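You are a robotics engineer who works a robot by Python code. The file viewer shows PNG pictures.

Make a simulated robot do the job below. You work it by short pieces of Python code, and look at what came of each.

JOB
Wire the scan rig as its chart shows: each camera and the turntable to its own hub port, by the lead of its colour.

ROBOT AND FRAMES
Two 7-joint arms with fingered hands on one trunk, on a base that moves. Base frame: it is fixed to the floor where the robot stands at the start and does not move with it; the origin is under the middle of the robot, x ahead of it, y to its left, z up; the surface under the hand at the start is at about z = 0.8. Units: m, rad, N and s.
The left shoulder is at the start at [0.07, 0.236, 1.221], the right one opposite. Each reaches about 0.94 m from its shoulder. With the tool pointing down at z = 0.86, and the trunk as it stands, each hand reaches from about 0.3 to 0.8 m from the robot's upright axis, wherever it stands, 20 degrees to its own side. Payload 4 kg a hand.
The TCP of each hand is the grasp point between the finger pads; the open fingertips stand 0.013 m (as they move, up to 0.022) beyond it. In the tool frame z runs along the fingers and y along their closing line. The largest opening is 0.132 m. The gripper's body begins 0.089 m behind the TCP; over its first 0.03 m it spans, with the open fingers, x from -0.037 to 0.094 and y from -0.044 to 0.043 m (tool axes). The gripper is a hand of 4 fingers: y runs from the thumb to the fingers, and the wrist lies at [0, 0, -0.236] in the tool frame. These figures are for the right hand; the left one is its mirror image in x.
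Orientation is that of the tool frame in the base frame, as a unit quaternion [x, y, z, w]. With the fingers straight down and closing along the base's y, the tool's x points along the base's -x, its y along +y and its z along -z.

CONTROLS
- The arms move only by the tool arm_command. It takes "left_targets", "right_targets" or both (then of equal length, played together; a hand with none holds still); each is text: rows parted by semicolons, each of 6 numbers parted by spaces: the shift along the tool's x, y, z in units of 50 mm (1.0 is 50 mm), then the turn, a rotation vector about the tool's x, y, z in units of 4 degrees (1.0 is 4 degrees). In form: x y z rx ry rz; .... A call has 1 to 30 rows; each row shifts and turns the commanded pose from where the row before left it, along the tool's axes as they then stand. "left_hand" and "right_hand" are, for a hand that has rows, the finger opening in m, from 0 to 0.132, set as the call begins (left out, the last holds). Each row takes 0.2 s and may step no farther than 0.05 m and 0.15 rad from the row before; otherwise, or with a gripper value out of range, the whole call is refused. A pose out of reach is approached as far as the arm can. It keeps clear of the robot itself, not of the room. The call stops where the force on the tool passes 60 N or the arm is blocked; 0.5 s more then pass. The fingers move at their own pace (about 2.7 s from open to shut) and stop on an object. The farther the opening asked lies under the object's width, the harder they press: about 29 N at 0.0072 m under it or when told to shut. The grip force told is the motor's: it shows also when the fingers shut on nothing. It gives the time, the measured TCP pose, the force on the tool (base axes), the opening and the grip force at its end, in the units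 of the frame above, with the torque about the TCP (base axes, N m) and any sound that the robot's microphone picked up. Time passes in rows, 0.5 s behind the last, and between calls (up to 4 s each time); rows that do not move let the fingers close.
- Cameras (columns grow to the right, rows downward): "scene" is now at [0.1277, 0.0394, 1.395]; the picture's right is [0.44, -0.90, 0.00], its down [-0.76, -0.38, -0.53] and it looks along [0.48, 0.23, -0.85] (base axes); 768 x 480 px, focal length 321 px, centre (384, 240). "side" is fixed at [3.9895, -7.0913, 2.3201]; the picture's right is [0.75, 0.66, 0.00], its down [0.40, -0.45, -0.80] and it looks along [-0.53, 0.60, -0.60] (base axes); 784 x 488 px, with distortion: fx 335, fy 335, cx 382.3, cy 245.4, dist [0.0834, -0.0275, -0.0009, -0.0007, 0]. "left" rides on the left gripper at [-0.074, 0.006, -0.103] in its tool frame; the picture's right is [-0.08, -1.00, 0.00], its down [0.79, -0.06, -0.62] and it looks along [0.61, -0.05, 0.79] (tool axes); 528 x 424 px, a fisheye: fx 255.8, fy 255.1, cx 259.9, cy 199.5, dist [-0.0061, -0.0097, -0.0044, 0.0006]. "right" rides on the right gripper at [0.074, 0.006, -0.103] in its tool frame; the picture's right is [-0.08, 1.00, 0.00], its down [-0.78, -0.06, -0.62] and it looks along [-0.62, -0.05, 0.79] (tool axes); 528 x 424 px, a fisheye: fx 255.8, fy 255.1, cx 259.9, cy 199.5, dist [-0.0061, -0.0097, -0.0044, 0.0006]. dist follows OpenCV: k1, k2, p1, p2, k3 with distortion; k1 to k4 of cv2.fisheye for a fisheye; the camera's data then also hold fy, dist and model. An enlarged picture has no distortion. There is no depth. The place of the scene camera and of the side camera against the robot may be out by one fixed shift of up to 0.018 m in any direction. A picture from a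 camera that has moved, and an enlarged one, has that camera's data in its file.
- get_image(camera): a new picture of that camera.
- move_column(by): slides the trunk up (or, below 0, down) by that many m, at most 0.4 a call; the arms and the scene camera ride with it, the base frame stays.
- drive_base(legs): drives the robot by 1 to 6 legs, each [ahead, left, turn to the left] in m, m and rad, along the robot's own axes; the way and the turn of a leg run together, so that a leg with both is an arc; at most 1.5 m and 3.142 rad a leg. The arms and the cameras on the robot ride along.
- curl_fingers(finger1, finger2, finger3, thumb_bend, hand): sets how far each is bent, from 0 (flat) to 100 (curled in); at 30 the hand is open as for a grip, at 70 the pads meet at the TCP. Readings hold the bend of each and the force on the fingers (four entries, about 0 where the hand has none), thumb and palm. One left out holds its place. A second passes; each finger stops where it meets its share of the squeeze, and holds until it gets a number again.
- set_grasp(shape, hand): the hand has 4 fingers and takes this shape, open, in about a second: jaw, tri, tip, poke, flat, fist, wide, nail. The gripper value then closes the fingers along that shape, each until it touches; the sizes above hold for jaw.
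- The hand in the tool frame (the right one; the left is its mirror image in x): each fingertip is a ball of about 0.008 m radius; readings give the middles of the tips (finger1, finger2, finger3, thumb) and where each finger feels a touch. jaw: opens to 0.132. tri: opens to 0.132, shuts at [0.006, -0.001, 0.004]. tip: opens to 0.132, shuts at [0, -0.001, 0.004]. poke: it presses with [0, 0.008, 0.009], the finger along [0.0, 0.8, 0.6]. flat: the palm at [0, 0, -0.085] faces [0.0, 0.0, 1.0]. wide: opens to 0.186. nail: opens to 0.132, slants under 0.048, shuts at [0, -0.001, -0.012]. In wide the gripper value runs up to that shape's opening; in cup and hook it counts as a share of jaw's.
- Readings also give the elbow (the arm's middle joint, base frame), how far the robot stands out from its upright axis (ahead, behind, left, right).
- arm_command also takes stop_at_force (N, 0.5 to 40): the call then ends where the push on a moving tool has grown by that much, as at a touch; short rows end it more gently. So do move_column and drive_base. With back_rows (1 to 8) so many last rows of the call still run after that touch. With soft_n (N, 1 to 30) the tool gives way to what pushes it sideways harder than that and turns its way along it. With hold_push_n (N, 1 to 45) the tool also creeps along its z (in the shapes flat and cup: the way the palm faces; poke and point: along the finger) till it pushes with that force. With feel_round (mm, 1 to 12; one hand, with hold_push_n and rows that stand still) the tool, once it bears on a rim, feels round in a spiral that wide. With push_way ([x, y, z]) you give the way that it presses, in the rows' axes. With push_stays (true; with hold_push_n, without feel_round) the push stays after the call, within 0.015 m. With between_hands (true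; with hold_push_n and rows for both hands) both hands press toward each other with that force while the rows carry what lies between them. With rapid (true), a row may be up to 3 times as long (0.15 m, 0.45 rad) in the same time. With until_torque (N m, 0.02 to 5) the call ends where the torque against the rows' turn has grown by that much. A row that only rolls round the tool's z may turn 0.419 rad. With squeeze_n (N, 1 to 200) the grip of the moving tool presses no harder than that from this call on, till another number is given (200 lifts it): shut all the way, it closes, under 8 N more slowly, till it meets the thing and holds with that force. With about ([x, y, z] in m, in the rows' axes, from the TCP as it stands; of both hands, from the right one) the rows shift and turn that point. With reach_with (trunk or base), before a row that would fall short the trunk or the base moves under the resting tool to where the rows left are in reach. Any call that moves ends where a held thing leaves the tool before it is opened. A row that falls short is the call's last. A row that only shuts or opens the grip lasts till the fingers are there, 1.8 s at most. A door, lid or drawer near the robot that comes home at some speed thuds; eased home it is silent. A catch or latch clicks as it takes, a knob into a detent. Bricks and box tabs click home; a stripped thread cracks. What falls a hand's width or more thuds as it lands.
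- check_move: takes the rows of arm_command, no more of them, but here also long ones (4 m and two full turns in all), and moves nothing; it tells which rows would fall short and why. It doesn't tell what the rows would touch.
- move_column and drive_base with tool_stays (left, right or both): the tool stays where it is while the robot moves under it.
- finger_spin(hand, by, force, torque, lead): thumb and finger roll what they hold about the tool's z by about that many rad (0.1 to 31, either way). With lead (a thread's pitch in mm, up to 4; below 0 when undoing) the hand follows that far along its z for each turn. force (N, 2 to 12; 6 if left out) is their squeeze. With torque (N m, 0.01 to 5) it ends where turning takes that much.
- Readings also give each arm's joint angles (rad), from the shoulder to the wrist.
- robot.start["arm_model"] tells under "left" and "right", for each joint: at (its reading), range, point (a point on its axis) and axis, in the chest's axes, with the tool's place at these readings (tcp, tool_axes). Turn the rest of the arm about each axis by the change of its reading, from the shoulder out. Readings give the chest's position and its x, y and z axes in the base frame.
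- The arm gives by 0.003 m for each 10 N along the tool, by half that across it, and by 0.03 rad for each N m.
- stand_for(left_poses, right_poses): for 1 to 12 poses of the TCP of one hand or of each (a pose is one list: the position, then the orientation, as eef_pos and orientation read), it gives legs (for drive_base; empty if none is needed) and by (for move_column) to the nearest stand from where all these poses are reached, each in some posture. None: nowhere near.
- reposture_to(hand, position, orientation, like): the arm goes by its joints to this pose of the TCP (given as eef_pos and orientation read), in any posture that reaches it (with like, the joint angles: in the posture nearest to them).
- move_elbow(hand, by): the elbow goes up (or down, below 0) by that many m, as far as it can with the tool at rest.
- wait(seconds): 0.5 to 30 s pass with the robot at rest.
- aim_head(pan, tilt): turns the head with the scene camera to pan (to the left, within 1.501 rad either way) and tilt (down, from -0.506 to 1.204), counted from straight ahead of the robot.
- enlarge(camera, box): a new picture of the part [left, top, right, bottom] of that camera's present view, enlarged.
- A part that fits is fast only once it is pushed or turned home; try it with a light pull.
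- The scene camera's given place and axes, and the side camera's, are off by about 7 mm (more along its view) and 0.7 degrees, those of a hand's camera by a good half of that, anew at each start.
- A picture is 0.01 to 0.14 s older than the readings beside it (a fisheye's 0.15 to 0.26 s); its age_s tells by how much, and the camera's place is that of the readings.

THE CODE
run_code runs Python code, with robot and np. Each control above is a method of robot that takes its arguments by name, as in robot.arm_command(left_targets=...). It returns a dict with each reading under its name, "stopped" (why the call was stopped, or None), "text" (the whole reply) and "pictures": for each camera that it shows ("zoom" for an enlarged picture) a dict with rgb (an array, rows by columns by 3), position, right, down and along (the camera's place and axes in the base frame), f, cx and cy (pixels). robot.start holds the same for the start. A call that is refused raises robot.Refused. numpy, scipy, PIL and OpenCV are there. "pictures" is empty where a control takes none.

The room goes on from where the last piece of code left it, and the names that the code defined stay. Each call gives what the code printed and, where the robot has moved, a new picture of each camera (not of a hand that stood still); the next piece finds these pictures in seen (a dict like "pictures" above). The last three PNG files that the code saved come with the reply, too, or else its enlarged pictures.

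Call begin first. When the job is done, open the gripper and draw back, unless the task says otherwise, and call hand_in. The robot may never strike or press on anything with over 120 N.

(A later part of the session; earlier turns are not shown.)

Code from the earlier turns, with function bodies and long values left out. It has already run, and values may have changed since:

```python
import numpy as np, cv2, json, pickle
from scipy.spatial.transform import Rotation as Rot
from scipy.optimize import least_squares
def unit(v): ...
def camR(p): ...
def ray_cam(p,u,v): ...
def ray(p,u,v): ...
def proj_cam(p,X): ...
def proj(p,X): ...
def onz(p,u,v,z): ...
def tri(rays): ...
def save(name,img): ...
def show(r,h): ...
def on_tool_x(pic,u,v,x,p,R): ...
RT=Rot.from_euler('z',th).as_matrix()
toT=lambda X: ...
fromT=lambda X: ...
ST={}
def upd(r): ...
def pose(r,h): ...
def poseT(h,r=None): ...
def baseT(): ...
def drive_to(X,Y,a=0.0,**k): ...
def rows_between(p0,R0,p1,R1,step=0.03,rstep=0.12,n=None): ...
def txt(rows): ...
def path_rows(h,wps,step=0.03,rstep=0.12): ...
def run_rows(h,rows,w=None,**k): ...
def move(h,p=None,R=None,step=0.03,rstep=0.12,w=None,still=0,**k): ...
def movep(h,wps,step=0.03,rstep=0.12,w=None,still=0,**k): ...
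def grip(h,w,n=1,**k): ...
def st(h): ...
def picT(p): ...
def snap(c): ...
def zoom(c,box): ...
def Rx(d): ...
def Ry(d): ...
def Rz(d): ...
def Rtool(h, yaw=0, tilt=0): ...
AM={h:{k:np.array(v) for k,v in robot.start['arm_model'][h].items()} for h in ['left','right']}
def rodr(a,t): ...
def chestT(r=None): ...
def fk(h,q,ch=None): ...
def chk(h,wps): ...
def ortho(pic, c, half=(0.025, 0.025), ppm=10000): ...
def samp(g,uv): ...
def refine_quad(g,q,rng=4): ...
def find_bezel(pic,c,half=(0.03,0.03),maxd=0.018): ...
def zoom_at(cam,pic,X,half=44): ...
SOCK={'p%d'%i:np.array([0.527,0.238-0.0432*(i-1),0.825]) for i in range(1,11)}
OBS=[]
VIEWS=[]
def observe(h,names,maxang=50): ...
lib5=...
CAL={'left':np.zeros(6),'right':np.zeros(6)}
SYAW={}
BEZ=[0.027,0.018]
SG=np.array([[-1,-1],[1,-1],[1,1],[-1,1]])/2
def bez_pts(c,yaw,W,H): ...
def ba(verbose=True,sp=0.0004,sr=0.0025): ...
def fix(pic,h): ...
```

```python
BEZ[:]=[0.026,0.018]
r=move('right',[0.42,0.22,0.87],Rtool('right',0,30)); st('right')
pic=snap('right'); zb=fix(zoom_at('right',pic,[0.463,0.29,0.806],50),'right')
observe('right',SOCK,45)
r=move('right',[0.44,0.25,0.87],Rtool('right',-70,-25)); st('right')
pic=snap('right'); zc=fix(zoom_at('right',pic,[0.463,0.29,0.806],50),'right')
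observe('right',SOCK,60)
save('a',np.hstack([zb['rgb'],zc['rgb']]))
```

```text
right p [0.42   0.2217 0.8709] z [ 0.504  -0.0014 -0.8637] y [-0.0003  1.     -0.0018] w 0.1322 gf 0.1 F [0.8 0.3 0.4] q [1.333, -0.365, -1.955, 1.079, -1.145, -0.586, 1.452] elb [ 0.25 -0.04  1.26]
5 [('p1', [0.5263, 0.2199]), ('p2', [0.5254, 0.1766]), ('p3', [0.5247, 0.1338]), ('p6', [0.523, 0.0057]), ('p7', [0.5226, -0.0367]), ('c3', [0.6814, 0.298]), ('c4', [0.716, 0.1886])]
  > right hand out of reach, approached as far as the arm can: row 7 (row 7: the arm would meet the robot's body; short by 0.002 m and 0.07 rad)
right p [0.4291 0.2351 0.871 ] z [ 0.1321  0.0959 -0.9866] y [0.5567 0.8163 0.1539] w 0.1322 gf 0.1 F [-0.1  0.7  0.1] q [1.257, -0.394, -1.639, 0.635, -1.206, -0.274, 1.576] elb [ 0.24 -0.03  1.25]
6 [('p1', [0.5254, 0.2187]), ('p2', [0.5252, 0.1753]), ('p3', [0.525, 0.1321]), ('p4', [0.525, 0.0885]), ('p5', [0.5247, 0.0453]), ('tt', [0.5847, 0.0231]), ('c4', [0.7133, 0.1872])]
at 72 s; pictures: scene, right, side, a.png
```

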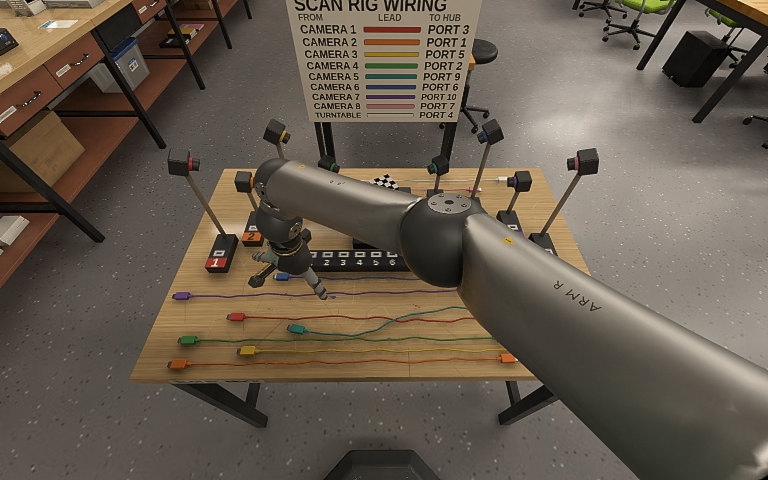

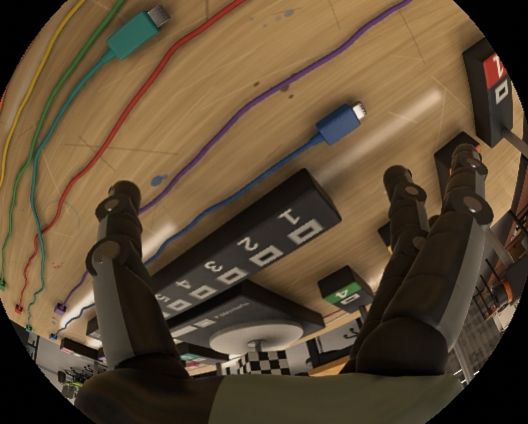

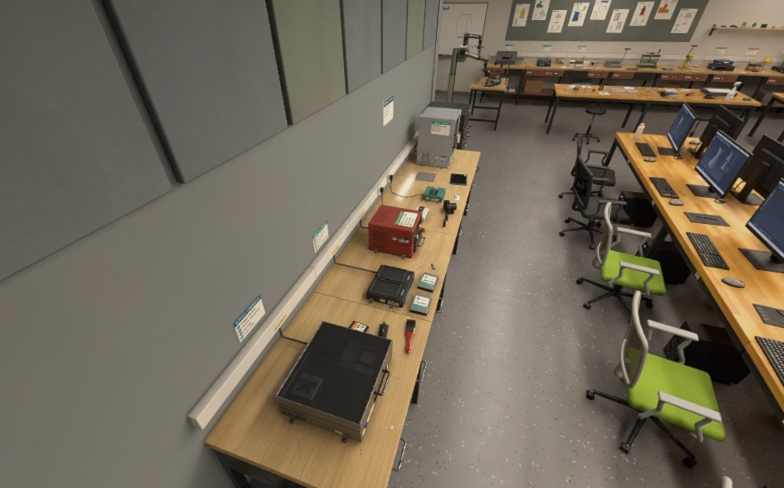

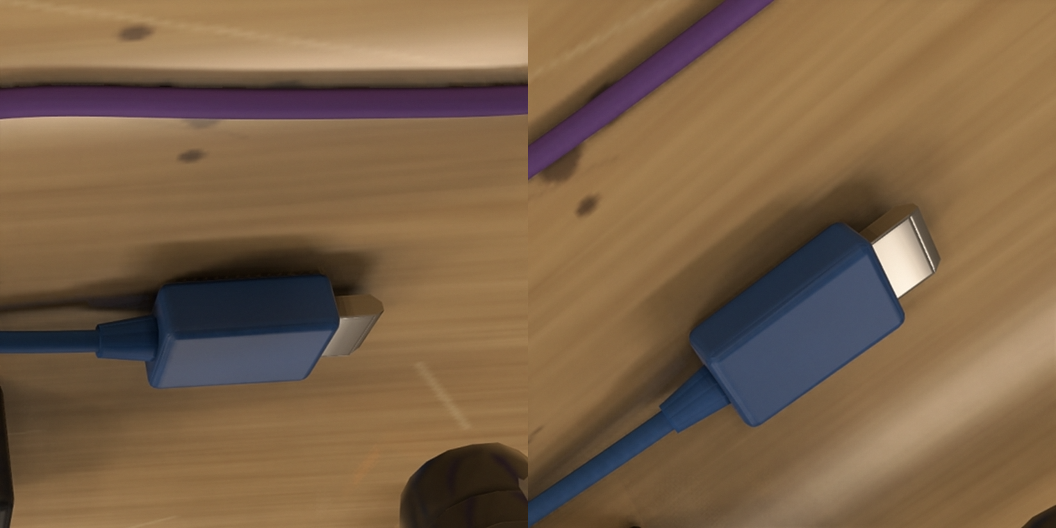

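```python
ba(True,0.0007,0.004)
lib6 = r'''
from scipy.spatial import ConvexHull
_sp=np.array([[np.cos(a)*np.cos(b),np.sin(a)*np.cos(b),np.sin(b)] for a in np.radians([0,30,60,90]) for b in np.radians([0,30,60])]+[[0,0,1]])
_sg=np.array([[i,j,k] for i in(-1,1) for j in(-1,1) for k in(-1,1)])
def rbox(L,W,H,r):   # plug frame: x along the plug to its tongue, origin in the middle of the body
    return np.concatenate([(np.array([L,W,H])/2-r+_sp*r)*s for s in _sg])
def hull_sd(uv,P):
    E=ConvexHull(uv).equations; return (P@E[:,:2].T+E[:,2]).max(1)
'''
open('lib6.py','w').write(lib6); exec(lib6)
def cont_blue(pic):
    f=pic['rgb'].astype(float); m=(f[...,2]-f[...,0]>0)&(f[...,2]-f[...,1]>2)&(f[...,1]>f[...,0]*1.02)
    m=cv2.morphologyEx(m.astype(np.uint8),cv2.MORPH_CLOSE,np.ones((3,3)))
    k=max(cv2.findContours(m,cv2.RETR_EXTERNAL,cv2.CHAIN_APPROX_NONE)[0],key=len)[:,0,:]+0.5
    return k
kb=cont_blue(zb); kb=kb[(kb[:,0]>160)|((kb[:,0]>140)&((kb[:,1]<312)|(kb[:,1]>366)))]
kc=cont_blue(zc); kc=kc[((kc-[185,375])@unit([160,-118])>4)|((np.abs((kc-[190,382])@unit([118,160]))>28)&(kc[:,0]>150))]
c0=tri([ray(zb,245,332),ray(zc,270,325)]); print(c0)
def f(x):
    M=rbox(*x[6:10])@Rz(x[3]).T+x[:3]
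    return np.r_[hull_sd(proj(zb,M),kb)+0.5,hull_sd(proj(zc,M+[0,x[4],0])+[0,0],kc)+0.5]
s=least_squares(f,np.r_[c0[0],90,0,0,0.03,0.018,0.012,0.0015],x_scale=[1e-3]*3+[1,1e-3,1]+[1e-3]*4,loss='soft_l1'); print(s.x,np.median(np.abs(s.fun)))
x=s.x; Rp=Rz(x[3])
def on_plane(pic,u,v,c,R,ax,val):
    o,d=ray(pic,u,v); o=(o-c)@R; d=d@R; return o+d*(val-o[ax])/d[ax]
for uv in [(336,296),(370,295),(383,303),(383,313),(372,317),(340,319)]: print('side',on_plane(zb,*uv,x[:3],Rp,1,0.006)*1000)
for uv in [(343,241),(382,215),(408,268),(371,298)]: print('top',on_plane(zc,*uv,x[:3]+[0,x[4],0],Rp,2,0.0022)*1000)
for uv in [(97,323),(97,357),(153,317),(150,361)]: print('boot',on_plane(zb,*uv,x[:3],Rp,1,0)*1000)
ims=[]
for pic,off in [(zb,0),(zc,x[4])]:
    im=pic['rgb'].copy(); uv=proj(pic,rbox(*x[6:10])@Rp.T+x[:3]+[0,off,0]); cv2.polylines(im,[np.int32(uv[ConvexHull(uv).vertices])],True,(255,255,0),1); ims.append(im[150:450])
save('a',np.hstack(ims))
```

```text
rms 0.16447414982287153 mrad; bezel [25.9637 17.9864]
left [0. 0. 0.] [0. 0. 0.]
right [0.3671 0.0143 4.9519] [ 0.2663  0.1165 -0.2272]
c3 [0.669  0.2955 0.8319] 0.2 2; c4 [0.7037 0.1908 0.8319] -0.2 3; c5 [ 0.7031 -0.1278  0.8319] -0.3 1; c6 [ 0.6679 -0.2324  0.8318] -0.3 1; p1 [0.5231 0.2203 0.8319] -0.1 4; p10 [ 0.5222 -0.1561  0.8318] -0.1 2; p2 [0.5229 0.1784 0.8319] -0.1 4; p3 [0.5228 0.1367 0.8319] -0.2 4; p4 [0.5227 0.0948 0.8318] -0.2 5; p5 [0.5226 0.053  0.8318] -0.3 4; p6 [0.5225 0.0111 0.8318] -0.2 5; p7 [ 0.5224 -0.0306  0.8318] -0.1 3; p8 [ 0.5223 -0.0725  0.8318] -0.1 2; p9 [ 0.5222 -0.1142  0.8318] -0.1 2; tt [0.5804 0.0319 0.8319] -0.1 5; 
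[[-0.42  0.2   0.2  -0.07  0.03  0.03]
 [ 0.47 -0.46  1.37  0.07  0.69 -0.2 ]
 [-0.77  0.79 -0.03 -0.03 -0.01  0.04]
 [-0.12  0.61 -0.79 -0.1  -0.02  0.46]
 [ 0.93 -1.31  0.28  0.06 -0.23 -0.04]
 [-0.1  -0.35 -0.39 -0.07 -0.02 -0.07]
 [ 0.07  0.29 -0.37  0.03 -0.07 -0.08]]
(array([0.4688, 0.2921, 0.8107]), [0.0007063983238505172, 0.0007063983238506926])
[ 0.4703  0.2918  0.8093 89.3282 -0.0008  5.2578  0.0294  0.0175  0.0115  0.0018] 0.24925907171365225
side [15.9238  6.     -2.1566]
side [21.7198  6.     -1.9201]
side [23.54    6.     -0.0762]
side [23.0773  6.      1.9998]
side [21.0541  6.      2.6855]
side [15.6041  6.      2.6907]
top [15.4005  6.2496  2.2   ]
top [21.8913  5.8335  2.2   ]
top [22.2009 -5.2111  2.2   ]
top [15.4669 -5.7818  2.2   ]
boot [-24.3587   0.      -3.9963]
boot [-25.2586   0.       3.3221]
boot [-14.1656   0.      -4.5468]
boot [-16.0377   0.       4.8483]
at 72 s; pictures: a.png
```

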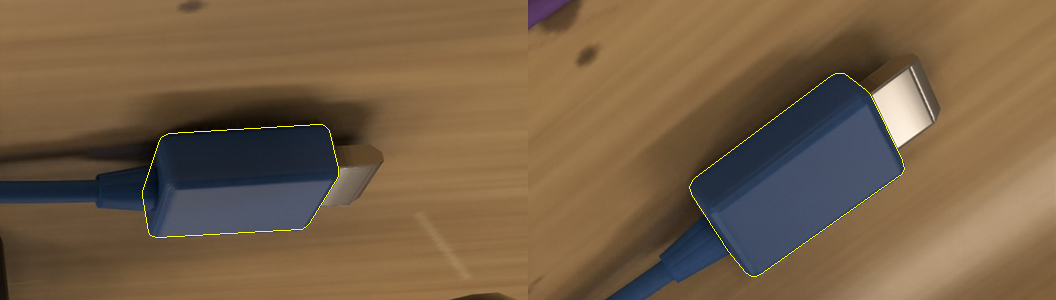

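```python
lib7 = r'''
def ik(h,p,R,ch,q0,iters=150,qpref=None):
    lo,hi=AM[h]['range'].T.copy(); lo[1]=-0.1; lo[3]=0.3; mid=(lo+hi)/2; hw=(hi-lo)/2; q=np.array(q0,float)
    for it in range(iters):
        p1,R1,pts,ax=fk(h,q,ch); e=np.r_[p-p1,Rot.from_matrix(R@R1.T).as_rotvec()*0.3]
        J=np.vstack([np.cross(ax,p1-pts).T,ax.T*0.3]); Ji=J.T@np.linalg.inv(J@J.T+1e-4*np.eye(6))
        s=(q-mid)/hw; g=-s**5/hw*0.6 if qpref is None else (qpref-q)*0.0
        n=np.linalg.svd(J)[2][-1]
        dq=Ji@e+n*(n@g)*(it<iters-10); m=np.abs(dq).max()
        if m>0.3: dq*=0.3/m
        q=np.clip(q+dq,lo,hi)
        if m<1e-3: break
    return q,np.linalg.norm(e),np.abs((q-mid)/hw).max(),pts
def chest_at(X,Y,Z,a=0): return np.array([X,Y,Z]),Rz(a)
def Rpick(h,yaw_plug,alpha=40,roll=4,skew=0):
    # yaw_plug: heading of the plug's tongue in the table frame (deg)
    R=Rtool(h,yaw_plug-180,-alpha); a=Rz(yaw_plug)@[1,0,0]
    y=R[:,1]; s=np.sign(np.cross(a,y)[2])
    R=Rot.from_rotvec(a*s*np.radians(roll)).as_matrix()@R
    return Rz(s*skew)@R      # skew>0: finger side moves toward the cable
'''
open('lib7.py','w').write(lib7); exec(lib7)
QN={'right':np.array([1.0,0.5,-1.0,1.5,-0.5,0,0.5]),'left':np.array([1.0,0.5,1.0,1.5,-0.5,0,-0.5])}
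h='right'
for Z in [1.25,1.40]:
  for nm,X,R in [('ins hub',0.52,Rtool(h,0,50)),('ins c4',0.70,Rtool(h,0,50)),('pickL .42',0.42,Rpick(h,90)),('pickL .26',0.26,Rpick(h,90)),('pickR .42',0.42,Rpick(h,-90)),('pickR .26',0.26,Rpick(h,-90))]:
    out=[]
    for dy in [-0.7,-0.55,-0.4,-0.25,-0.1,0.05]:
        q,e,m,pts=ik(h,np.array([X,dy,0.83]),R,chest_at(-0.12,0,Z),QN[h]); out.append('%.2f%s'%(m,'!' if e>0.002 else ' '))
        if dy==(-0.55 if 'pickR' in nm else -0.25): qq=q.round(2),pts[3].round(2)
    print(Z,nm,out,*qq)
```

```text
1.25 ins hub ['0.48 ', '0.37 ', '0.38 ', '0.45 ', '0.58 ', '0.76 '] [ 0.58  0.91 -1.04  1.85 -0.22 -0.9  -0.14] [ 0.09 -0.49  1.06]
1.25 ins c4 ['1.00!', '0.93 ', '0.42 ', '0.51 ', '0.71 ', '1.00!'] [ 0.96  0.55 -1.16  1.1  -0.35 -0.59 -0.16] [ 0.21 -0.4   1.08]
1.25 pickL .42 ['1.00!', '0.96 ', '0.70 ', '0.67 ', '0.74 ', '0.78 '] [ 1.14  1.03 -1.47  1.48 -0.94  0.42  2.  ] [ 0.14 -0.52  1.17]
1.25 pickL .26 ['1.00!', '0.81 ', '0.63 ', '0.68 ', '0.77 ', '0.83 '] [ 0.5   1.38 -0.97  2.03 -0.84  0.24  2.05] [ 0.01 -0.57  1.18]
1.25 pickR .42 ['0.86 ', '0.93 ', '0.96 ', '0.99 ', '1.00!', '1.00!'] [ 1.6   0.69 -2.29  1.25 -1.37 -0.31 -0.95] [ 0.23 -0.44  1.24]
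1.25 pickR .26 ['0.91 ', '0.98 ', '1.00 ', '0.95 ', '1.00!', '1.00!'] [ 1.78  0.95 -2.51  1.89 -1.42 -0.49 -0.57] [ 0.16 -0.51  1.27]
1.4 ins hub ['1.00!', '0.39 ', '0.39 ', '0.43 ', '0.61 ', '0.88 '] [ 0.42  0.69 -1.1   1.43  0.16 -0.64 -0.46] [ 0.08 -0.44  1.14]
1.4 ins c4 ['1.00!', '1.00!', '1.00!', '1.00!', '1.00!', '1.00!'] [ 0.91  0.15 -1.31  0.3  -0.08 -0.13 -0.25] [ 0.23 -0.26  1.19]
1.4 pickL .42 ['1.00!', '1.00!', '0.77 ', '0.59 ', '0.62 ', '0.69 '] [ 0.89  0.78 -1.41  1.03 -0.86  0.46  1.72] [ 0.16 -0.46  1.23]
1.4 pickL .26 ['1.00!', '0.77 ', '0.55 ', '0.58 ', '0.62 ', '0.64 '] [ 0.36  1.1  -1.03  1.63 -0.76  0.2   1.74] [ 0.03 -0.54  1.24]
1.4 pickR .42 ['1.00!', '0.66 ', '0.95 ', '0.91 ', '1.00!', '1.00!'] [ 0.69  0.63 -0.82  0.84 -0.96 -1.26 -1.94] [ 0.15 -0.42  1.19]
1.4 pickR .26 ['0.64 ', '0.88 ', '0.93 ', '0.98 ', '1.00!', '1.00!'] [ 1.08  0.92 -1.95  1.46 -1.29 -0.75 -0.84] [ 0.15 -0.5   1.28]
at 72 s; pictures: none, as the robot has not moved
```

```python
r=move('right',[0.36,0.05,1.0],Rtool('right',0,30))
r=move('right',[0.30,-0.30,1.05],Rtool('right',0,45)); st('right')
r=upd(robot.move_elbow(hand='right',by=-0.15)); st('right')
sc=snap('scene')
for uv in [(262,427),(250,427),(503,424),(515,424),(264,385),(508,385)]: print(uv,onz(sc,*uv,0.0))
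for uv in [(345,451),(425,451),(131,380),(637,377),(223,168),(541,168)]: print(uv,onz(sc,*uv,0.8 if uv[1]<400 else 0.25))
z=zoom('scene',[160,340,620,480])
```

```text
> right hand out of reach, approached as far as the arm can: row 7 (row 7: joint 4, 5 at its end (1 is at the shoulder); short by 0.024 m and 0.017 rad)
right p [ 0.331  -0.1303  1.0253] z [ 0.6094 -0.0055 -0.7929] y [ 0.0018  1.     -0.0056] w 0.1322 gf 0.1 F [-0.5 -0.1  0.7] q [1.759, 0.606, -2.035, 2.506, -1.463, -0.815, 1.944] elb [ 0.25 -0.37  1.39]
  > right hand out of reach, approached as far as the arm can: row 1
right p [ 0.3311 -0.1304  1.0252] z [ 0.6094 -0.0055 -0.7929] y [ 0.0018  1.     -0.0056] w 0.1322 gf 0.1 F [0.6 0.3 0.5] q [1.759, 0.606, -2.035, 2.506, -1.463, -0.815, 1.944] elb [ 0.25 -0.37  1.39]
(262, 427) [0.2423 0.5472 0.    ]
(250, 427) [ 0.2425  0.597  -0.    ]
(503, 424) [ 0.2481 -0.4557  0.    ]
(515, 424) [ 0.2478 -0.5058  0.    ]
(264, 385) [0.4061 0.5758 0.    ]
(508, 385) [ 0.4006 -0.5139  0.    ]
(345, 451) [0.1352 0.1719 0.25  ]
(425, 451) [ 0.1338 -0.0951  0.25  ]
(131, 380) [0.2176 0.5846 0.8   ]
(637, 377) [ 0.2183 -0.5048  0.8   ]
(223, 168) [0.9209 0.6016 0.8   ]
(541, 168) [ 0.9163 -0.5121  0.8   ]
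at 77 s; pictures: scene, right, side, 166_zoom.png
```

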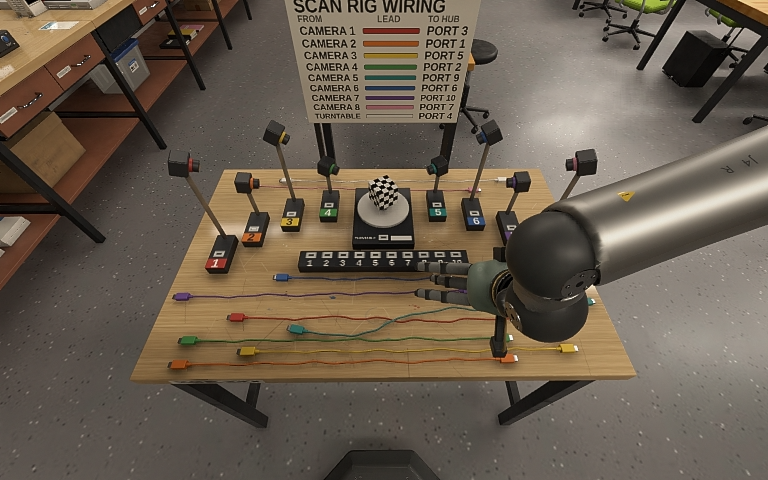

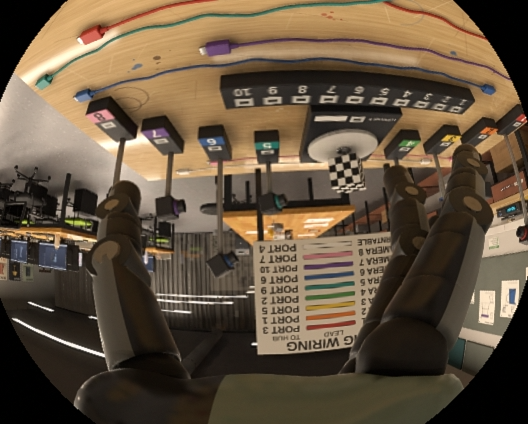

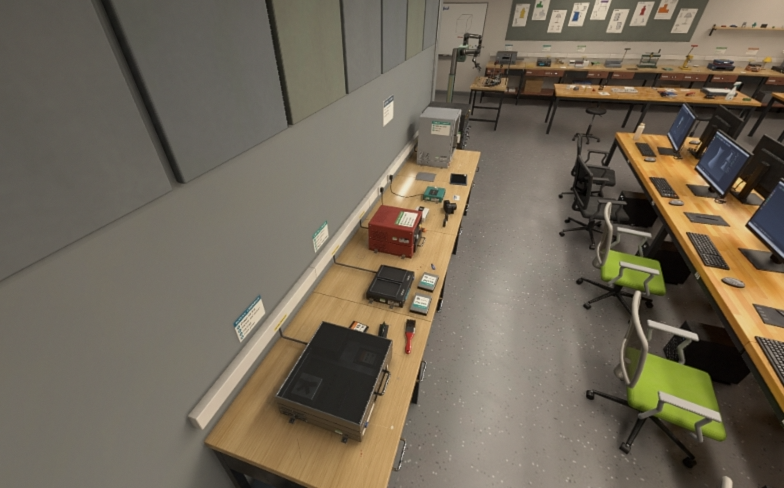

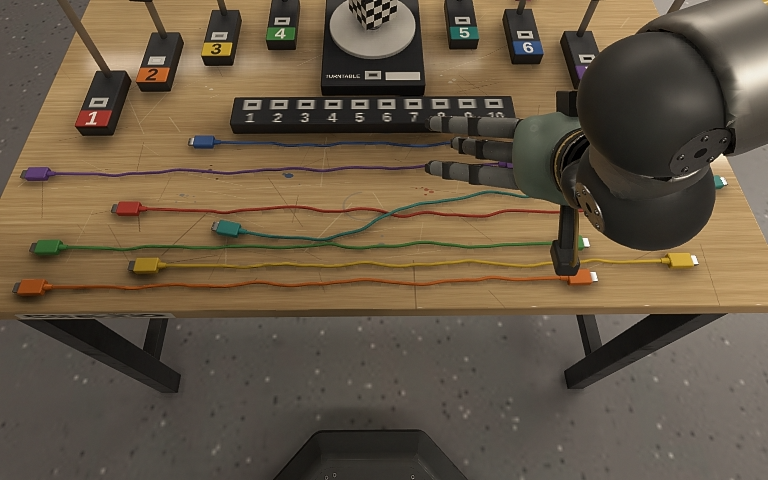

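```python
SOCK.update(c1=np.array([0.524,0.464,0.832]),c2=np.array([0.611,0.391,0.832]),c7=np.array([0.610,-0.328,0.832]),c8=np.array([0.522,-0.40,0.832]))
lib8 = r'''
HEADZ={1:1.085,2:0.953,3:1.065,4:0.934,5:0.934,6:1.065,7:0.953,8:1.085}
PLUGGED={}
def boxd(P,lo,hi):
    q=np.maximum(np.array(lo)-P,P-np.array(hi)); return np.linalg.norm(np.maximum(q,0),axis=1)+np.minimum(q.max(1),0)
def obstacles():
    O={}
    for k in range(1,9):
        s=SOCK['c%d'%k]; px=s[0]+0.055; hz=HEADZ[k]
        O['stand%d'%k]=([s[0]-0.04,s[1]-0.023,0.8],[s[0]+0.07,s[1]+0.023,0.832])
        O['pole%d'%k]=([px-0.006,s[1]-0.006,0.8],[px+0.006,s[1]+0.006,hz])
        O['head%d'%k]=([px-0.03,s[1]-0.03-0.02*(k<5),hz-0.026],[px+0.03,s[1]+0.03+0.02*(k>4),hz+0.026])
    O['hub']=([0.487,-0.183,0.8],[0.538,0.247,0.832])
    O['ttbase']=([0.562,-0.053,0.8],[0.79,0.117,0.832]); O['platter']=([0.62,-0.045,0.8],[0.77,0.108,0.852]); O['cube']=([0.65,-0.015,0.8],[0.745,0.08,0.93])
    O['chart']=([0.87,-0.20,0.98],[0.93,0.27,1.42]); O['chartleg']=([0.88,-0.15,0.7],[0.95,0.22,1.0]); O['table']=([0.215,-0.52,0.76],[0.915,0.59,0.80])
    for n in PLUGGED: s=SOCK[n]; O['plug_'+n]=(s+[-0.006,-0.009,0],s+[0.006,0.009,0.03]); O['boot_'+n]=(s+[-0.004,-0.004,0],s+[0.004,0.004,0.045])
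    return O
def chain(pts,rs,name):
    out=[]
    for i in range(len(pts)-1):
        a,b=np.array(pts[i],float),np.array(pts[i+1],float); n=max(2,int(np.linalg.norm(b-a)/(0.5*rs[i]))+1)
        out+=[(name,a+(b-a)*t,rs[i]+(rs[i+1]-rs[i])*t) for t in np.linspace(0,1,n)]
    return out
def hand_spheres(h,w=0.018):
    a=w/2; S=chain([(0,-a-.0085,.004),(0,-a-.019,-.017),(0,-a-.041,-.047),(0,-.03,-.09)],[.008,.010,.012,.014],'thumb')
    S+=chain([(0,a+.008,.005),(0,a+.027,-.012),(0,a+.042,-.046),(0,.035,-.09)],[.008,.009,.010,.012],'finger')
    for x in(-.023,.023): S+=chain([(x,.101,-.010),(x,.07,-.048),(x,.035,-.09)],[.008,.010,.012],'spare')
    S+=[('palm',np.array([0,0,-.115]),.048),('cam',np.array([.078,.006,-.108]),.021)]+chain([(.08,.006,-.12),(.04,.006,-.15)],[.008,.008],'cam')
    S+=chain([(0,0,-.15),(0,0,-.24)],[.04,.05],'wrist')
    P=np.array([s[1] for s in S]); P[:,0]*=1 if h=='right' else -1
    return [s[0] for s in S],P,np.array([s[2] for s in S])
def clear(h,p,R,pts=None,w=0.018,top=3,skip=()):
    N,P,r=hand_spheres(h,w); P=P@R.T+p; N=list(N)
    if pts is not None:
        S=chain([pts[5],pts[4],pts[3],pts[1]],[.05,.052,.065,.07],'arm'); N+=[s[0] for s in S]; P=np.vstack([P,[s[1] for s in S]]); r=np.r_[r,[s[2] for s in S]]
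    out=[]
    for n,(lo,hi) in obstacles().items():
        if n in skip: continue
        d=boxd(P,lo,hi)-r; i=d.argmin(); out.append((round(float(d[i]),4),n,N[i]))
    return sorted(out)[:top]
def chk(h,wps):
    p,R=poseT(h); rows=[]
    for p1,R1 in wps:
        p1=p if p1 is None else np.array(p1,float); R1=R if R1 is None else R1
        rows+=rows_between(p,R,p1,R1,n=1); p,R=p1,R1
    return robot.check_move(**{h+'_targets':txt(rows)})
def path_clear(h,wps,w=None,skip=()):
    p,R=poseT(h); q=np.array(ST['r'][h+'_joint angles']); ch=chestT(); worst=(9,); w=ST['r'][h+'_width'] if w is None else w
    for j,(p1,R1) in enumerate(wps):
        p1=p if p1 is None else np.array(p1,float); R1=R if R1 is None else R1
        rv=Rot.from_matrix(R.T@R1).as_rotvec(); n=int(max(1,np.ceil(np.linalg.norm(p1-p)/0.02),np.ceil(np.linalg.norm(rv)/0.1)))
        for t in np.arange(1,n+1)/n:
            pk=p+(p1-p)*t; Rk=R@Rot.from_rotvec(rv*t).as_matrix(); q,e,m,pts=ik(h,pk,Rk,ch,q,8)
            c=clear(h,pk,Rk,pts,w,1,skip)[0]
            if c[0]<worst[0]: worst=c+(j,round(t,2))
        p,R=p1,R1
    return worst
class Bad(Exception): pass
def go(h,wps,margin=0.008,skip=(),**k):
    c=chk(h,wps); s=str(c.get(h+' hand would fall short',''))
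    if 'row' in s: raise Bad(s)
    wc=path_clear(h,wps,k.get('w'),skip)
    if wc[0]<margin: raise Bad('clearance %s'%(wc,))
    r=movep(h,wps,**k)
    if r['stopped']: raise Bad('stopped')
    return r
def blank(): save('a',np.zeros((8,8,3),np.uint8))
'''
open('lib8.py','w').write(lib8); exec(lib8)
z=zoom('scene',[160,355,240,405])
h='right'
for bx,by,Z in [(0.1,-0.1,1.25),(0.1,-0.1,1.35),(0.15,-0.15,1.35),(0.15,-0.15,1.45)]:
  for nm,R in [('camR',Rpick(h,-90,0,0)),('camL',Rpick(h,90,0,0)),('camL20',Rpick(h,90,20,0))]:
    p=np.array([0.83,-0.385,0.813]); q,e,m,pts=ik(h,p,R,chest_at(bx,by,Z),QN[h]); print(bx,by,Z,nm,round(e,4),round(m,2),q.round(2),pts[3].round(2),clear(h,p,R,pts,0.03,2,('table',)))
print(chk('right',[([0.40,-0.15,1.0],None)]))
```

```text
0.1 -0.1 1.25 camR 0.1137 1.0 [ 1.46  0.05 -2.57  0.32 -0.68  1.04 -0.7 ] [ 0.51 -0.34  1.19] [(-0.0107, 'head8', 'arm'), (0.0145, 'head6', 'arm')]
0.1 -0.1 1.25 camL 0.0 0.86 [ 0.99  0.09  0.05  0.56 -0.25 -1.55  0.15] [ 0.47 -0.37  1.09] [(-0.0736, 'head8', 'arm'), (-0.0459, 'pole8', 'arm')]
0.1 -0.1 1.25 camL20 0.0654 1.0 [ 1.38  0.22 -2.57  0.3  -0.21  1.22  2.66] [ 0.5  -0.4   1.16] [(-0.0471, 'head8', 'arm'), (-0.0151, 'pole8', 'arm')]
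0.1 -0.1 1.35 camR 0.2701 1.0 [ 1.25  0.01 -2.57  0.3  -0.19  1.18 -0.28] [ 0.49 -0.32  1.22] [(-0.0157, 'head6', 'arm'), (-0.0025, 'head8', 'arm')]
0.1 -0.1 1.35 camL 0.0292 1.0 [ 1.16  0.07  0.03  0.3   0.   -1.14 -0.07] [ 0.48 -0.36  1.2 ] [(-0.0234, 'head8', 'arm'), (0.0126, 'pole8', 'arm')]
0.1 -0.1 1.35 camL20 0.3035 1.0 [ 1.14  0.16 -2.57  0.3  -0.02  1.33  2.79] [ 0.46 -0.36  1.16] [(-0.07, 'head8', 'arm'), (-0.0432, 'head7', 'arm')]
0.15 -0.15 1.35 camR 0.0015 1.0 [ 1.36  0.06 -2.57  0.49 -0.74  0.69 -0.72] [ 0.55 -0.39  1.25] [(0.0334, 'head8', 'arm'), (0.0422, 'stand7', 'spare')]
0.15 -0.15 1.35 camL 0.0 0.87 [ 0.82  0.08 -0.06  0.6  -0.56 -1.39  0.54] [ 0.49 -0.41  1.14] [(-0.0638, 'head8', 'arm'), (-0.03, 'pole8', 'arm')]
0.15 -0.15 1.35 camL20 0.0 0.95 [ 1.31  0.23 -2.43  0.47 -0.5   0.87  2.39] [ 0.54 -0.45  1.24] [(0.0194, 'head8', 'arm'), (0.0589, 'pole8', 'arm')]
0.15 -0.15 1.45 camR 0.2742 1.0 [ 1.09 -0.07 -2.57  0.3  -0.23  1.03 -0.25] [ 0.51 -0.35  1.26] [(-0.0164, 'head6', 'arm'), (0.0122, 'pole6', 'arm')]
0.15 -0.15 1.45 camL 0.2159 1.0 [ 0.92 -0.   -0.    0.3  -0.   -1.08  0.  ] [ 0.53 -0.39  1.3 ] [(0.0877, 'head8', 'arm'), (0.0897, 'head7', 'palm')]
0.15 -0.15 1.45 camL20 0.251 1.0 [ 0.93  0.06 -2.57  0.3  -0.02  1.19  2.78] [ 0.49 -0.4   1.23] [(-0.0535, 'head8', 'arm'), (-0.0182, 'pole8', 'arm')]
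{'stopped': None, 'text': 'every row is in reach\nright fingertips at the last pose, as now bent (base frame): [[0.361, 0.101, 0.997], [0.4, 0.086, 0.997], [0.396, 0.115, 1.025], [0.457, -0.052, 0.998]]', 'every row is in reach': '', 'right fingertips at the last pose, as now bent (base frame)': [[0.361, 0.101, 0.997], [0.4, 0.086, 0.997], [0.396, 0.115, 1.025], [0.457, -0.052, 0.998]], 'pictures': {}}
at 77 s; pictures: scene, side, 168_zoom.png
```

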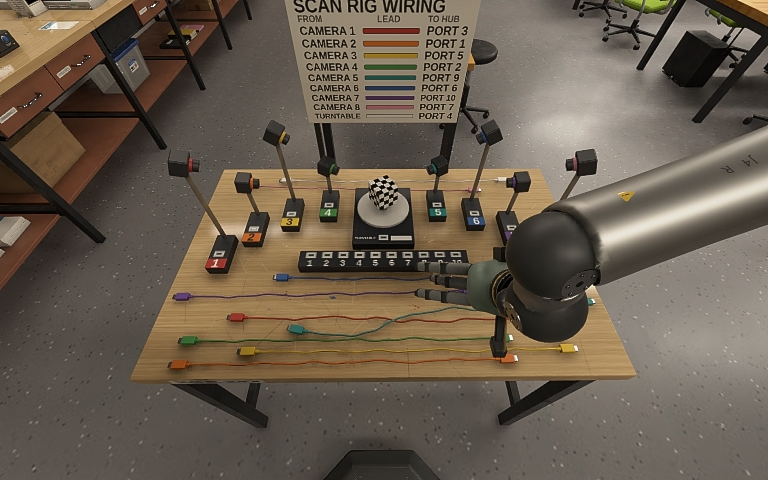

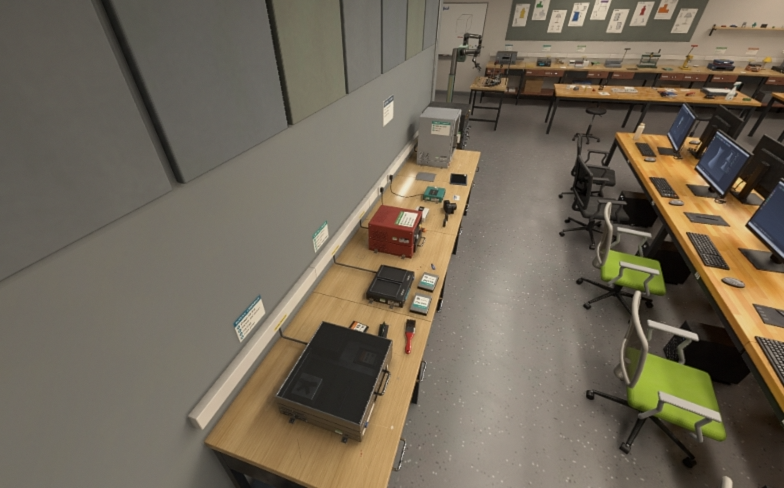

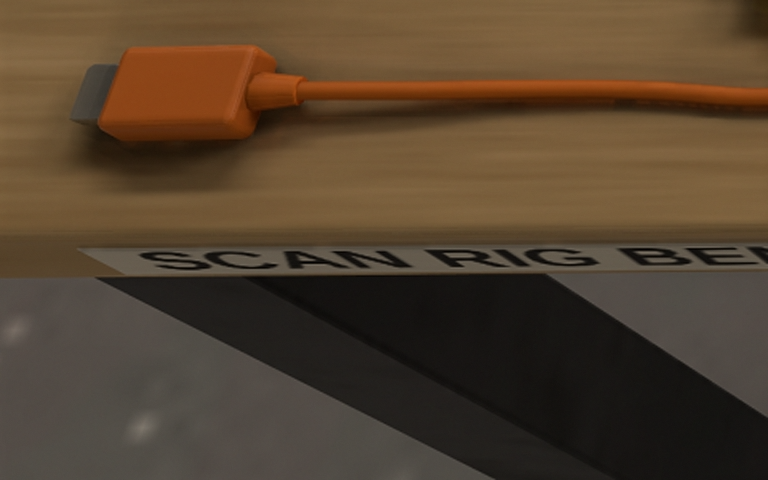

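```python
lib9 = r'''
QN={'right':np.array([0.6,0.8,-1.0,1.6,-0.3,-0.3,0.0]),'left':np.array([0.6,0.8,1.0,1.6,-0.3,0.3,0.0])}
def repost(h,p,R,q=None):
    if q is None: q=ik(h,np.array(p,float),R,chestT(),QN[h])[0]
    return upd(robot.reposture_to(hand=h,position=fromT(p).tolist(),orientation=Rot.from_matrix(RT@R).as_quat().tolist(),like=[float(x) for x in q]))
def relbase(x,y,z):
    b=baseT(); return np.array([b[0],b[1],0])+Rz(np.degrees(b[2]))@[x,y,z]
def parkpose(h,z=1.02):
    s=1 if h=='left' else -1
    return relbase(0.40,0.45*s,z), Rtool(h,np.degrees(baseT()[2]),20)
def trunk_to(Z):
    d=Z-ST['r']['chest position'][2]
    if abs(d)>0.005: upd(robot.move_column(by=float(d)))
'''
open('lib9.py','w').write(lib9); exec(lib9)
for h in ['left','right']:
    p,R=parkpose(h,1.08); print(h,ik(h,p,R,chestT(),QN[h])[:3])
go('right',[([0.36,-0.16,1.08],Rtool('right',0,20))])
repost('right',*parkpose('right',1.08)); st('right')
repost('left',*parkpose('left',1.08)); st('left')
```

```text
left (array([-0.9162,  1.3747,  1.1408,  2.2953, -1.4661, -0.129 ,  0.5372]), np.float64(0.020516506305197493), np.float64(1.0))
right (array([ 0.3486,  2.0106, -0.5374,  2.3505, -0.8909, -0.024 ,  0.6487]), np.float64(2.540511389816978e-07), np.float64(0.852877529535415))
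right p [ 0.2739 -0.4072  1.0798] z [ 0.3403  0.0025 -0.9403] y [0.0045 1.     0.0043] w 0.1322 gf 0.0 F [-0.4  0.2 -0.6] q [0.38, 2.009, -0.55, 2.346, -0.904, -0.005, 0.641] elb [-0.08 -0.51  1.48]
left p [0.2792 0.494  1.0802] z [ 0.3407 -0.0059 -0.9401] y [-0.0079 -1.      0.0035] w 0.132 gf 0.1 F [-0.1  0.7  0.4] q [-1.082, 1.388, 1.276, 2.3, -1.468, -0.122, 0.545] elb [-0.07  0.63  1.32]
at 88 s; pictures: scene, right, left, side
```

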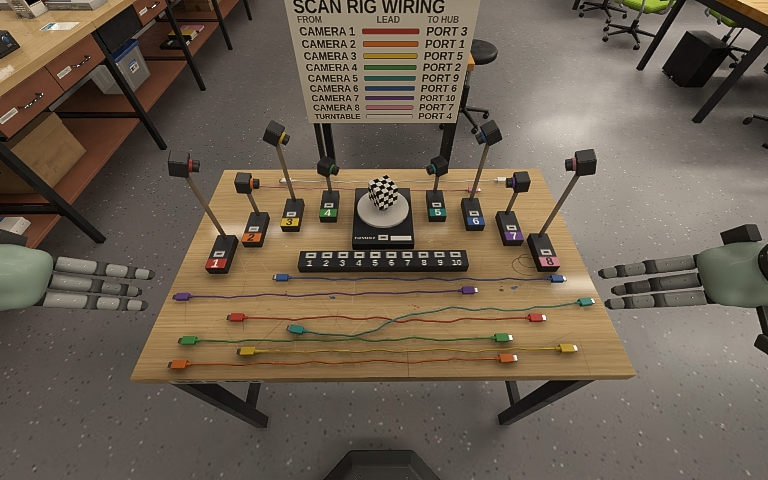

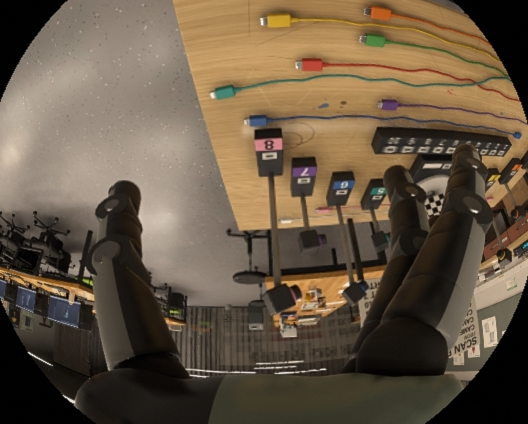

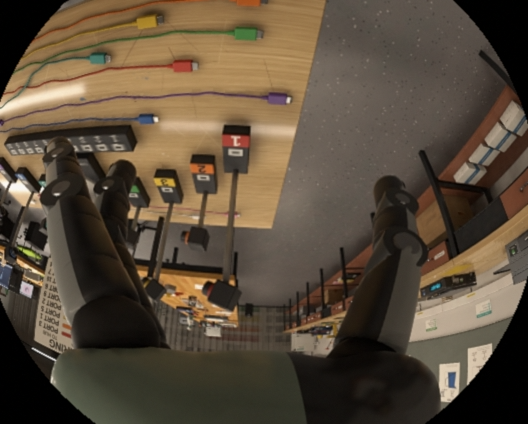

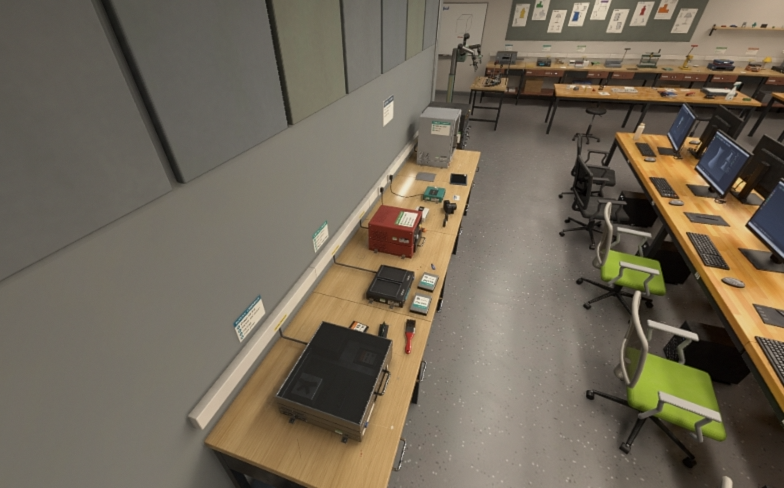

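```python
ch=chest_at(0,0,0)
for h in ['left','right']:
    p,R,pts,ax=fk(h,np.zeros(7),ch); print(h,p.round(3),'\n',ax.round(2).tolist(),R.round(2).tolist())
```

```text
left [ 0.069  0.235 -0.942] 
 [[0.0, -1.0, -0.0], [1.0, 0.0, 0.0], [-0.0, -0.0, 1.0], [0.0, -1.0, -0.0], [1.0, 0.0, 0.0], [0.0, -1.0, -0.0], [-0.0, -0.0, 1.0]] [[-0.0, 1.0, 0.0], [1.0, 0.0, 0.0], [0.0, 0.0, -1.0]]
right [ 0.069 -0.236 -0.942] 
 [[0.0, -1.0, -0.0], [-1.0, -0.0, -0.0], [0.0, 0.0, -1.0], [-0.0, -1.0, -0.0], [-1.0, 0.0, -0.0], [-0.0, -1.0, -0.0], [0.0, 0.0, -1.0]] [[0.0, 1.0, 0.0], [1.0, -0.0, 0.0], [0.0, 0.0, -1.0]]
at 88 s; pictures: none, as the robot has not moved
```

```python
lib9=lib9.replace("np.array([0.6,0.8,1.0,1.6,-0.3,0.3,0.0])","np.array([0.6,0.8,-1.0,1.6,-0.3,-0.3,0.0])").replace("relbase(0.40,0.45*s,z)","relbase(0.45,0.45*s,z)")
open('lib9.py','w').write(lib9); exec(lib9)
repost('left',*parkpose('left',1.05)); st('left')
h='left'
for p,yaw,tilt in [([0.47,0.38,0.92],0,20),([0.49,0.22,0.89],0,45),([0.48,0.12,0.89],-30,35),([0.46,0.17,0.90],90,-30),([0.47,0.18,0.91],45,0)]:
    try: go(h,[(p,Rtool(h,yaw,tilt))]); st(h)
    except Bad as e: print('skip',e); continue
    observe(h,SOCK,45)
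ba(True,0.0007,0.004); blank()
```

```text
left p [0.3289 0.4939 1.051 ] z [ 0.3397 -0.0017 -0.9406] y [-0.0071 -1.     -0.0008] w 0.132 gf 0.0 F [ 0.6 -0.4  0.3] q [-0.019, 1.915, -0.234, 2.185, -0.885, -0.063, 0.614] elb [-0.02  0.61  1.45]
left p [0.4712 0.3813 0.9199] z [ 0.341  -0.0019 -0.94  ] y [ 0.0044 -1.      0.0036] w 0.132 gf 0.2 F [ 0.1  0.1 -0.8] q [-1.15, 2.407, 0.459, 1.777, -0.51, -0.129, 0.946] elb [0.21 0.5  1.42]
7 [('p1', [0.5204, 0.222]), ('c1', [0.5247, 0.4586]), ('c2', [0.609, 0.3905]), ('c3', [0.6646, 0.2969])]
skip row 1 (row 1: joint 1, 2 at its end (1 is at the shoulder); short by 0.121 m and 0.332 rad; another posture of the arm reaches the last pose; with reach_with the robot looks for a place from which the rows are in reach)
skip row 1 (row 1: joint 1, 2 at its end (1 is at the shoulder); short by 0.198 m and 0.436 rad; another posture of the arm reaches the last pose; with reach_with the robot looks for a place from which the rows are in reach)
skip row 1 (row 1: joint 1, 2 at its end (1 is at the shoulder); short by 0.172 m and 1.414 rad; another posture of the arm reaches the last pose; with reach_with the robot looks for a place from which the rows are in reach)
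skip row 1 (row 1: joint 1, 2 at its end (1 is at the shoulder); short by 0.166 m and 0.681 rad; another posture of the arm reaches the last pose; with reach_with the robot looks for a place from which the rows are in reach)
rms 0.1661593247031735 mrad; bezel [25.9708 17.9808]
left [-1.509   1.7253  0.3714] [-0.0922  0.119   0.1727]
right [ 0.4223 -0.1188  4.945 ] [ 0.2696  0.1177 -0.2242]
c1 [0.5289 0.4593 0.8314] 0.3 1; c2 [0.6136 0.39   0.8318] 0.2 1; c3 [0.669  0.2956 0.8318] 0.1 3; c4 [0.7037 0.1909 0.8317] -0.2 3; c5 [ 0.703  -0.1278  0.8317] -0.3 1; c6 [ 0.6678 -0.2324  0.8316] -0.3 1; p1 [0.523  0.2204 0.8318] -0.1 5; p10 [ 0.5221 -0.1561  0.8316] -0.1 2; p2 [0.5228 0.1785 0.8318] -0.1 4; p3 [0.5227 0.1368 0.8317] -0.2 4; p4 [0.5227 0.0949 0.8317] -0.2 5; p5 [0.5226 0.0531 0.8317] -0.3 4; p6 [0.5225 0.0111 0.8317] -0.2 5; p7 [ 0.5224 -0.0306  0.8316] -0.1 3; p8 [ 0.5223 -0.0725  0.8317] -0.1 2; p9 [ 0.5221 -0.1142  0.8317] -0.1 2; tt [0.5804 0.0319 0.8317] -0.1 5; 
[[-0.36  0.19  0.17 -0.07  0.03  0.03]
 [ 0.44 -0.48  1.37  0.07  0.69 -0.2 ]
 [-0.77  0.81 -0.02 -0.02 -0.01  0.04]
 [-0.15  0.61 -0.78 -0.11 -0.    0.46]
 [ 0.96 -1.3   0.27  0.06 -0.23 -0.04]
 [-0.12 -0.3  -0.38 -0.07 -0.02 -0.07]
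 [ 0.05  0.29 -0.4   0.03 -0.07 -0.08]
 [ 0.04 -0.04  0.04  0.06 -0.01  0.01]]
at 94 s; pictures: scene, left, side, a.png
```

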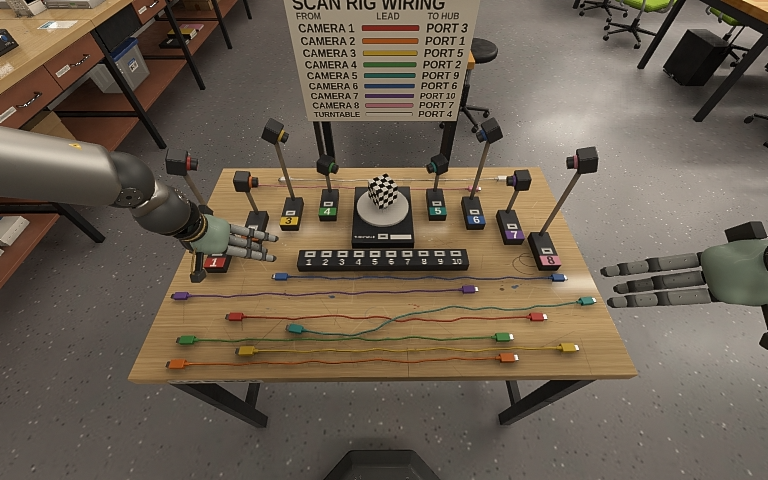

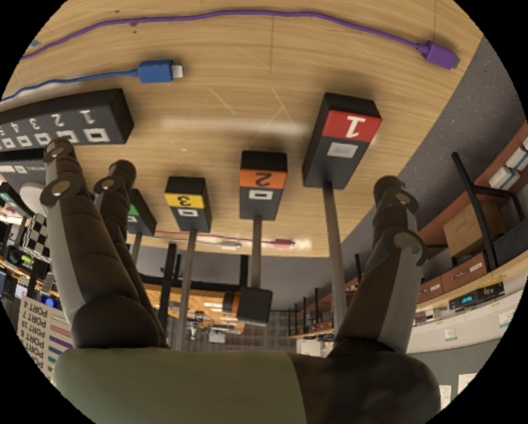

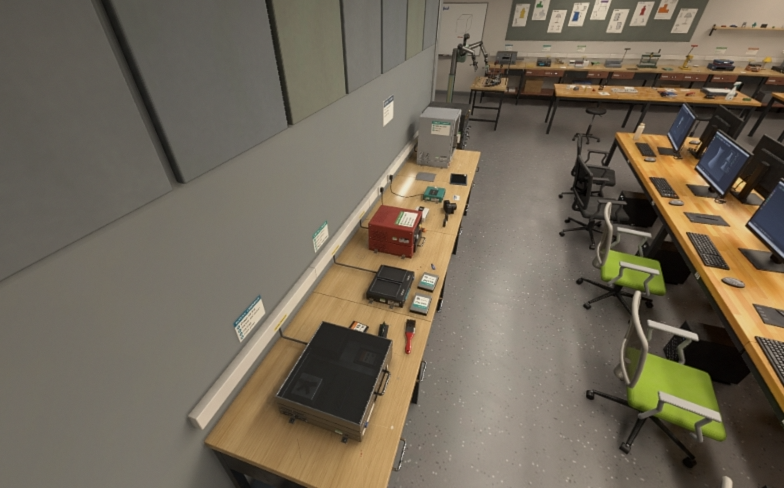

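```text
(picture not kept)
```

```python
lib7=lib7.replace("lo[1]=-0.1; lo[3]=0.3;","lo[1]=-0.1; lo[3]=0.3; hi[1]=max(1.5,q0[1]);"); open('lib7.py','w').write(lib7); exec(lib7)
lib9=lib9.replace("relbase(0.45,0.45*s,z), Rtool(h,np.degrees(baseT()[2]),20)","relbase(0.50,0.42*s,z), Rtool(h,np.degrees(baseT()[2]),45)").replace("z=1.02","z=0.98")
open('lib9.py','w').write(lib9); exec(lib9)
go('left',[([0.33,0.42,1.0],Rtool('left',0,20))]); st('left')
drive_to(-0.20,0.04,0)
for h in ['left','right']:
    p,R=parkpose(h); print(h,ik(h,p,R,chestT(),QN[h])[:3]); repost(h,p,R); st(h)
```

```text
left p [0.3283 0.4171 0.9997] z [ 0.346   0.0017 -0.9382] y [-0.0024 -1.     -0.0027] w 0.132 gf 0.1 F [-0.4 -0.7  0.5] q [-0.55, 2.007, 0.138, 2.283, -0.759, -0.265, 0.836] elb [0.06 0.59 1.45]
left (array([-0.4411,  0.9373,  0.3701,  2.1653, -0.8424, -0.6433, -0.1636]), np.float64(2.423329690286932e-07), np.float64(0.6855241114711348))
left p [0.3024 0.459  0.9802] z [ 0.7082 -0.0016 -0.706 ] y [ 0.0004 -1.      0.0026] w 0.132 gf 0.0 F [-0.6  0.3 -0.6] q [-0.468, 0.934, 0.387, 2.182, -0.834, -0.642, -0.166] elb [-0.19  0.56  1.15]
right (array([-0.4419,  0.9275,  0.3602,  2.1855, -0.8383, -0.6698, -0.1614]), np.float64(2.0507503187965585e-07), np.float64(0.7037868806394625))
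right p [ 0.3032 -0.3819  0.9804] z [ 0.7064 -0.0047 -0.7078] y [ 0.0042  1.     -0.0024] w 0.1322 gf 0.1 F [ 1.1 -0.5  0. ] q [-0.463, 0.939, 0.379, 2.192, -0.836, -0.66, -0.15] elb [-0.19 -0.49  1.15]
at 104 s; pictures: scene, right, left, side
```

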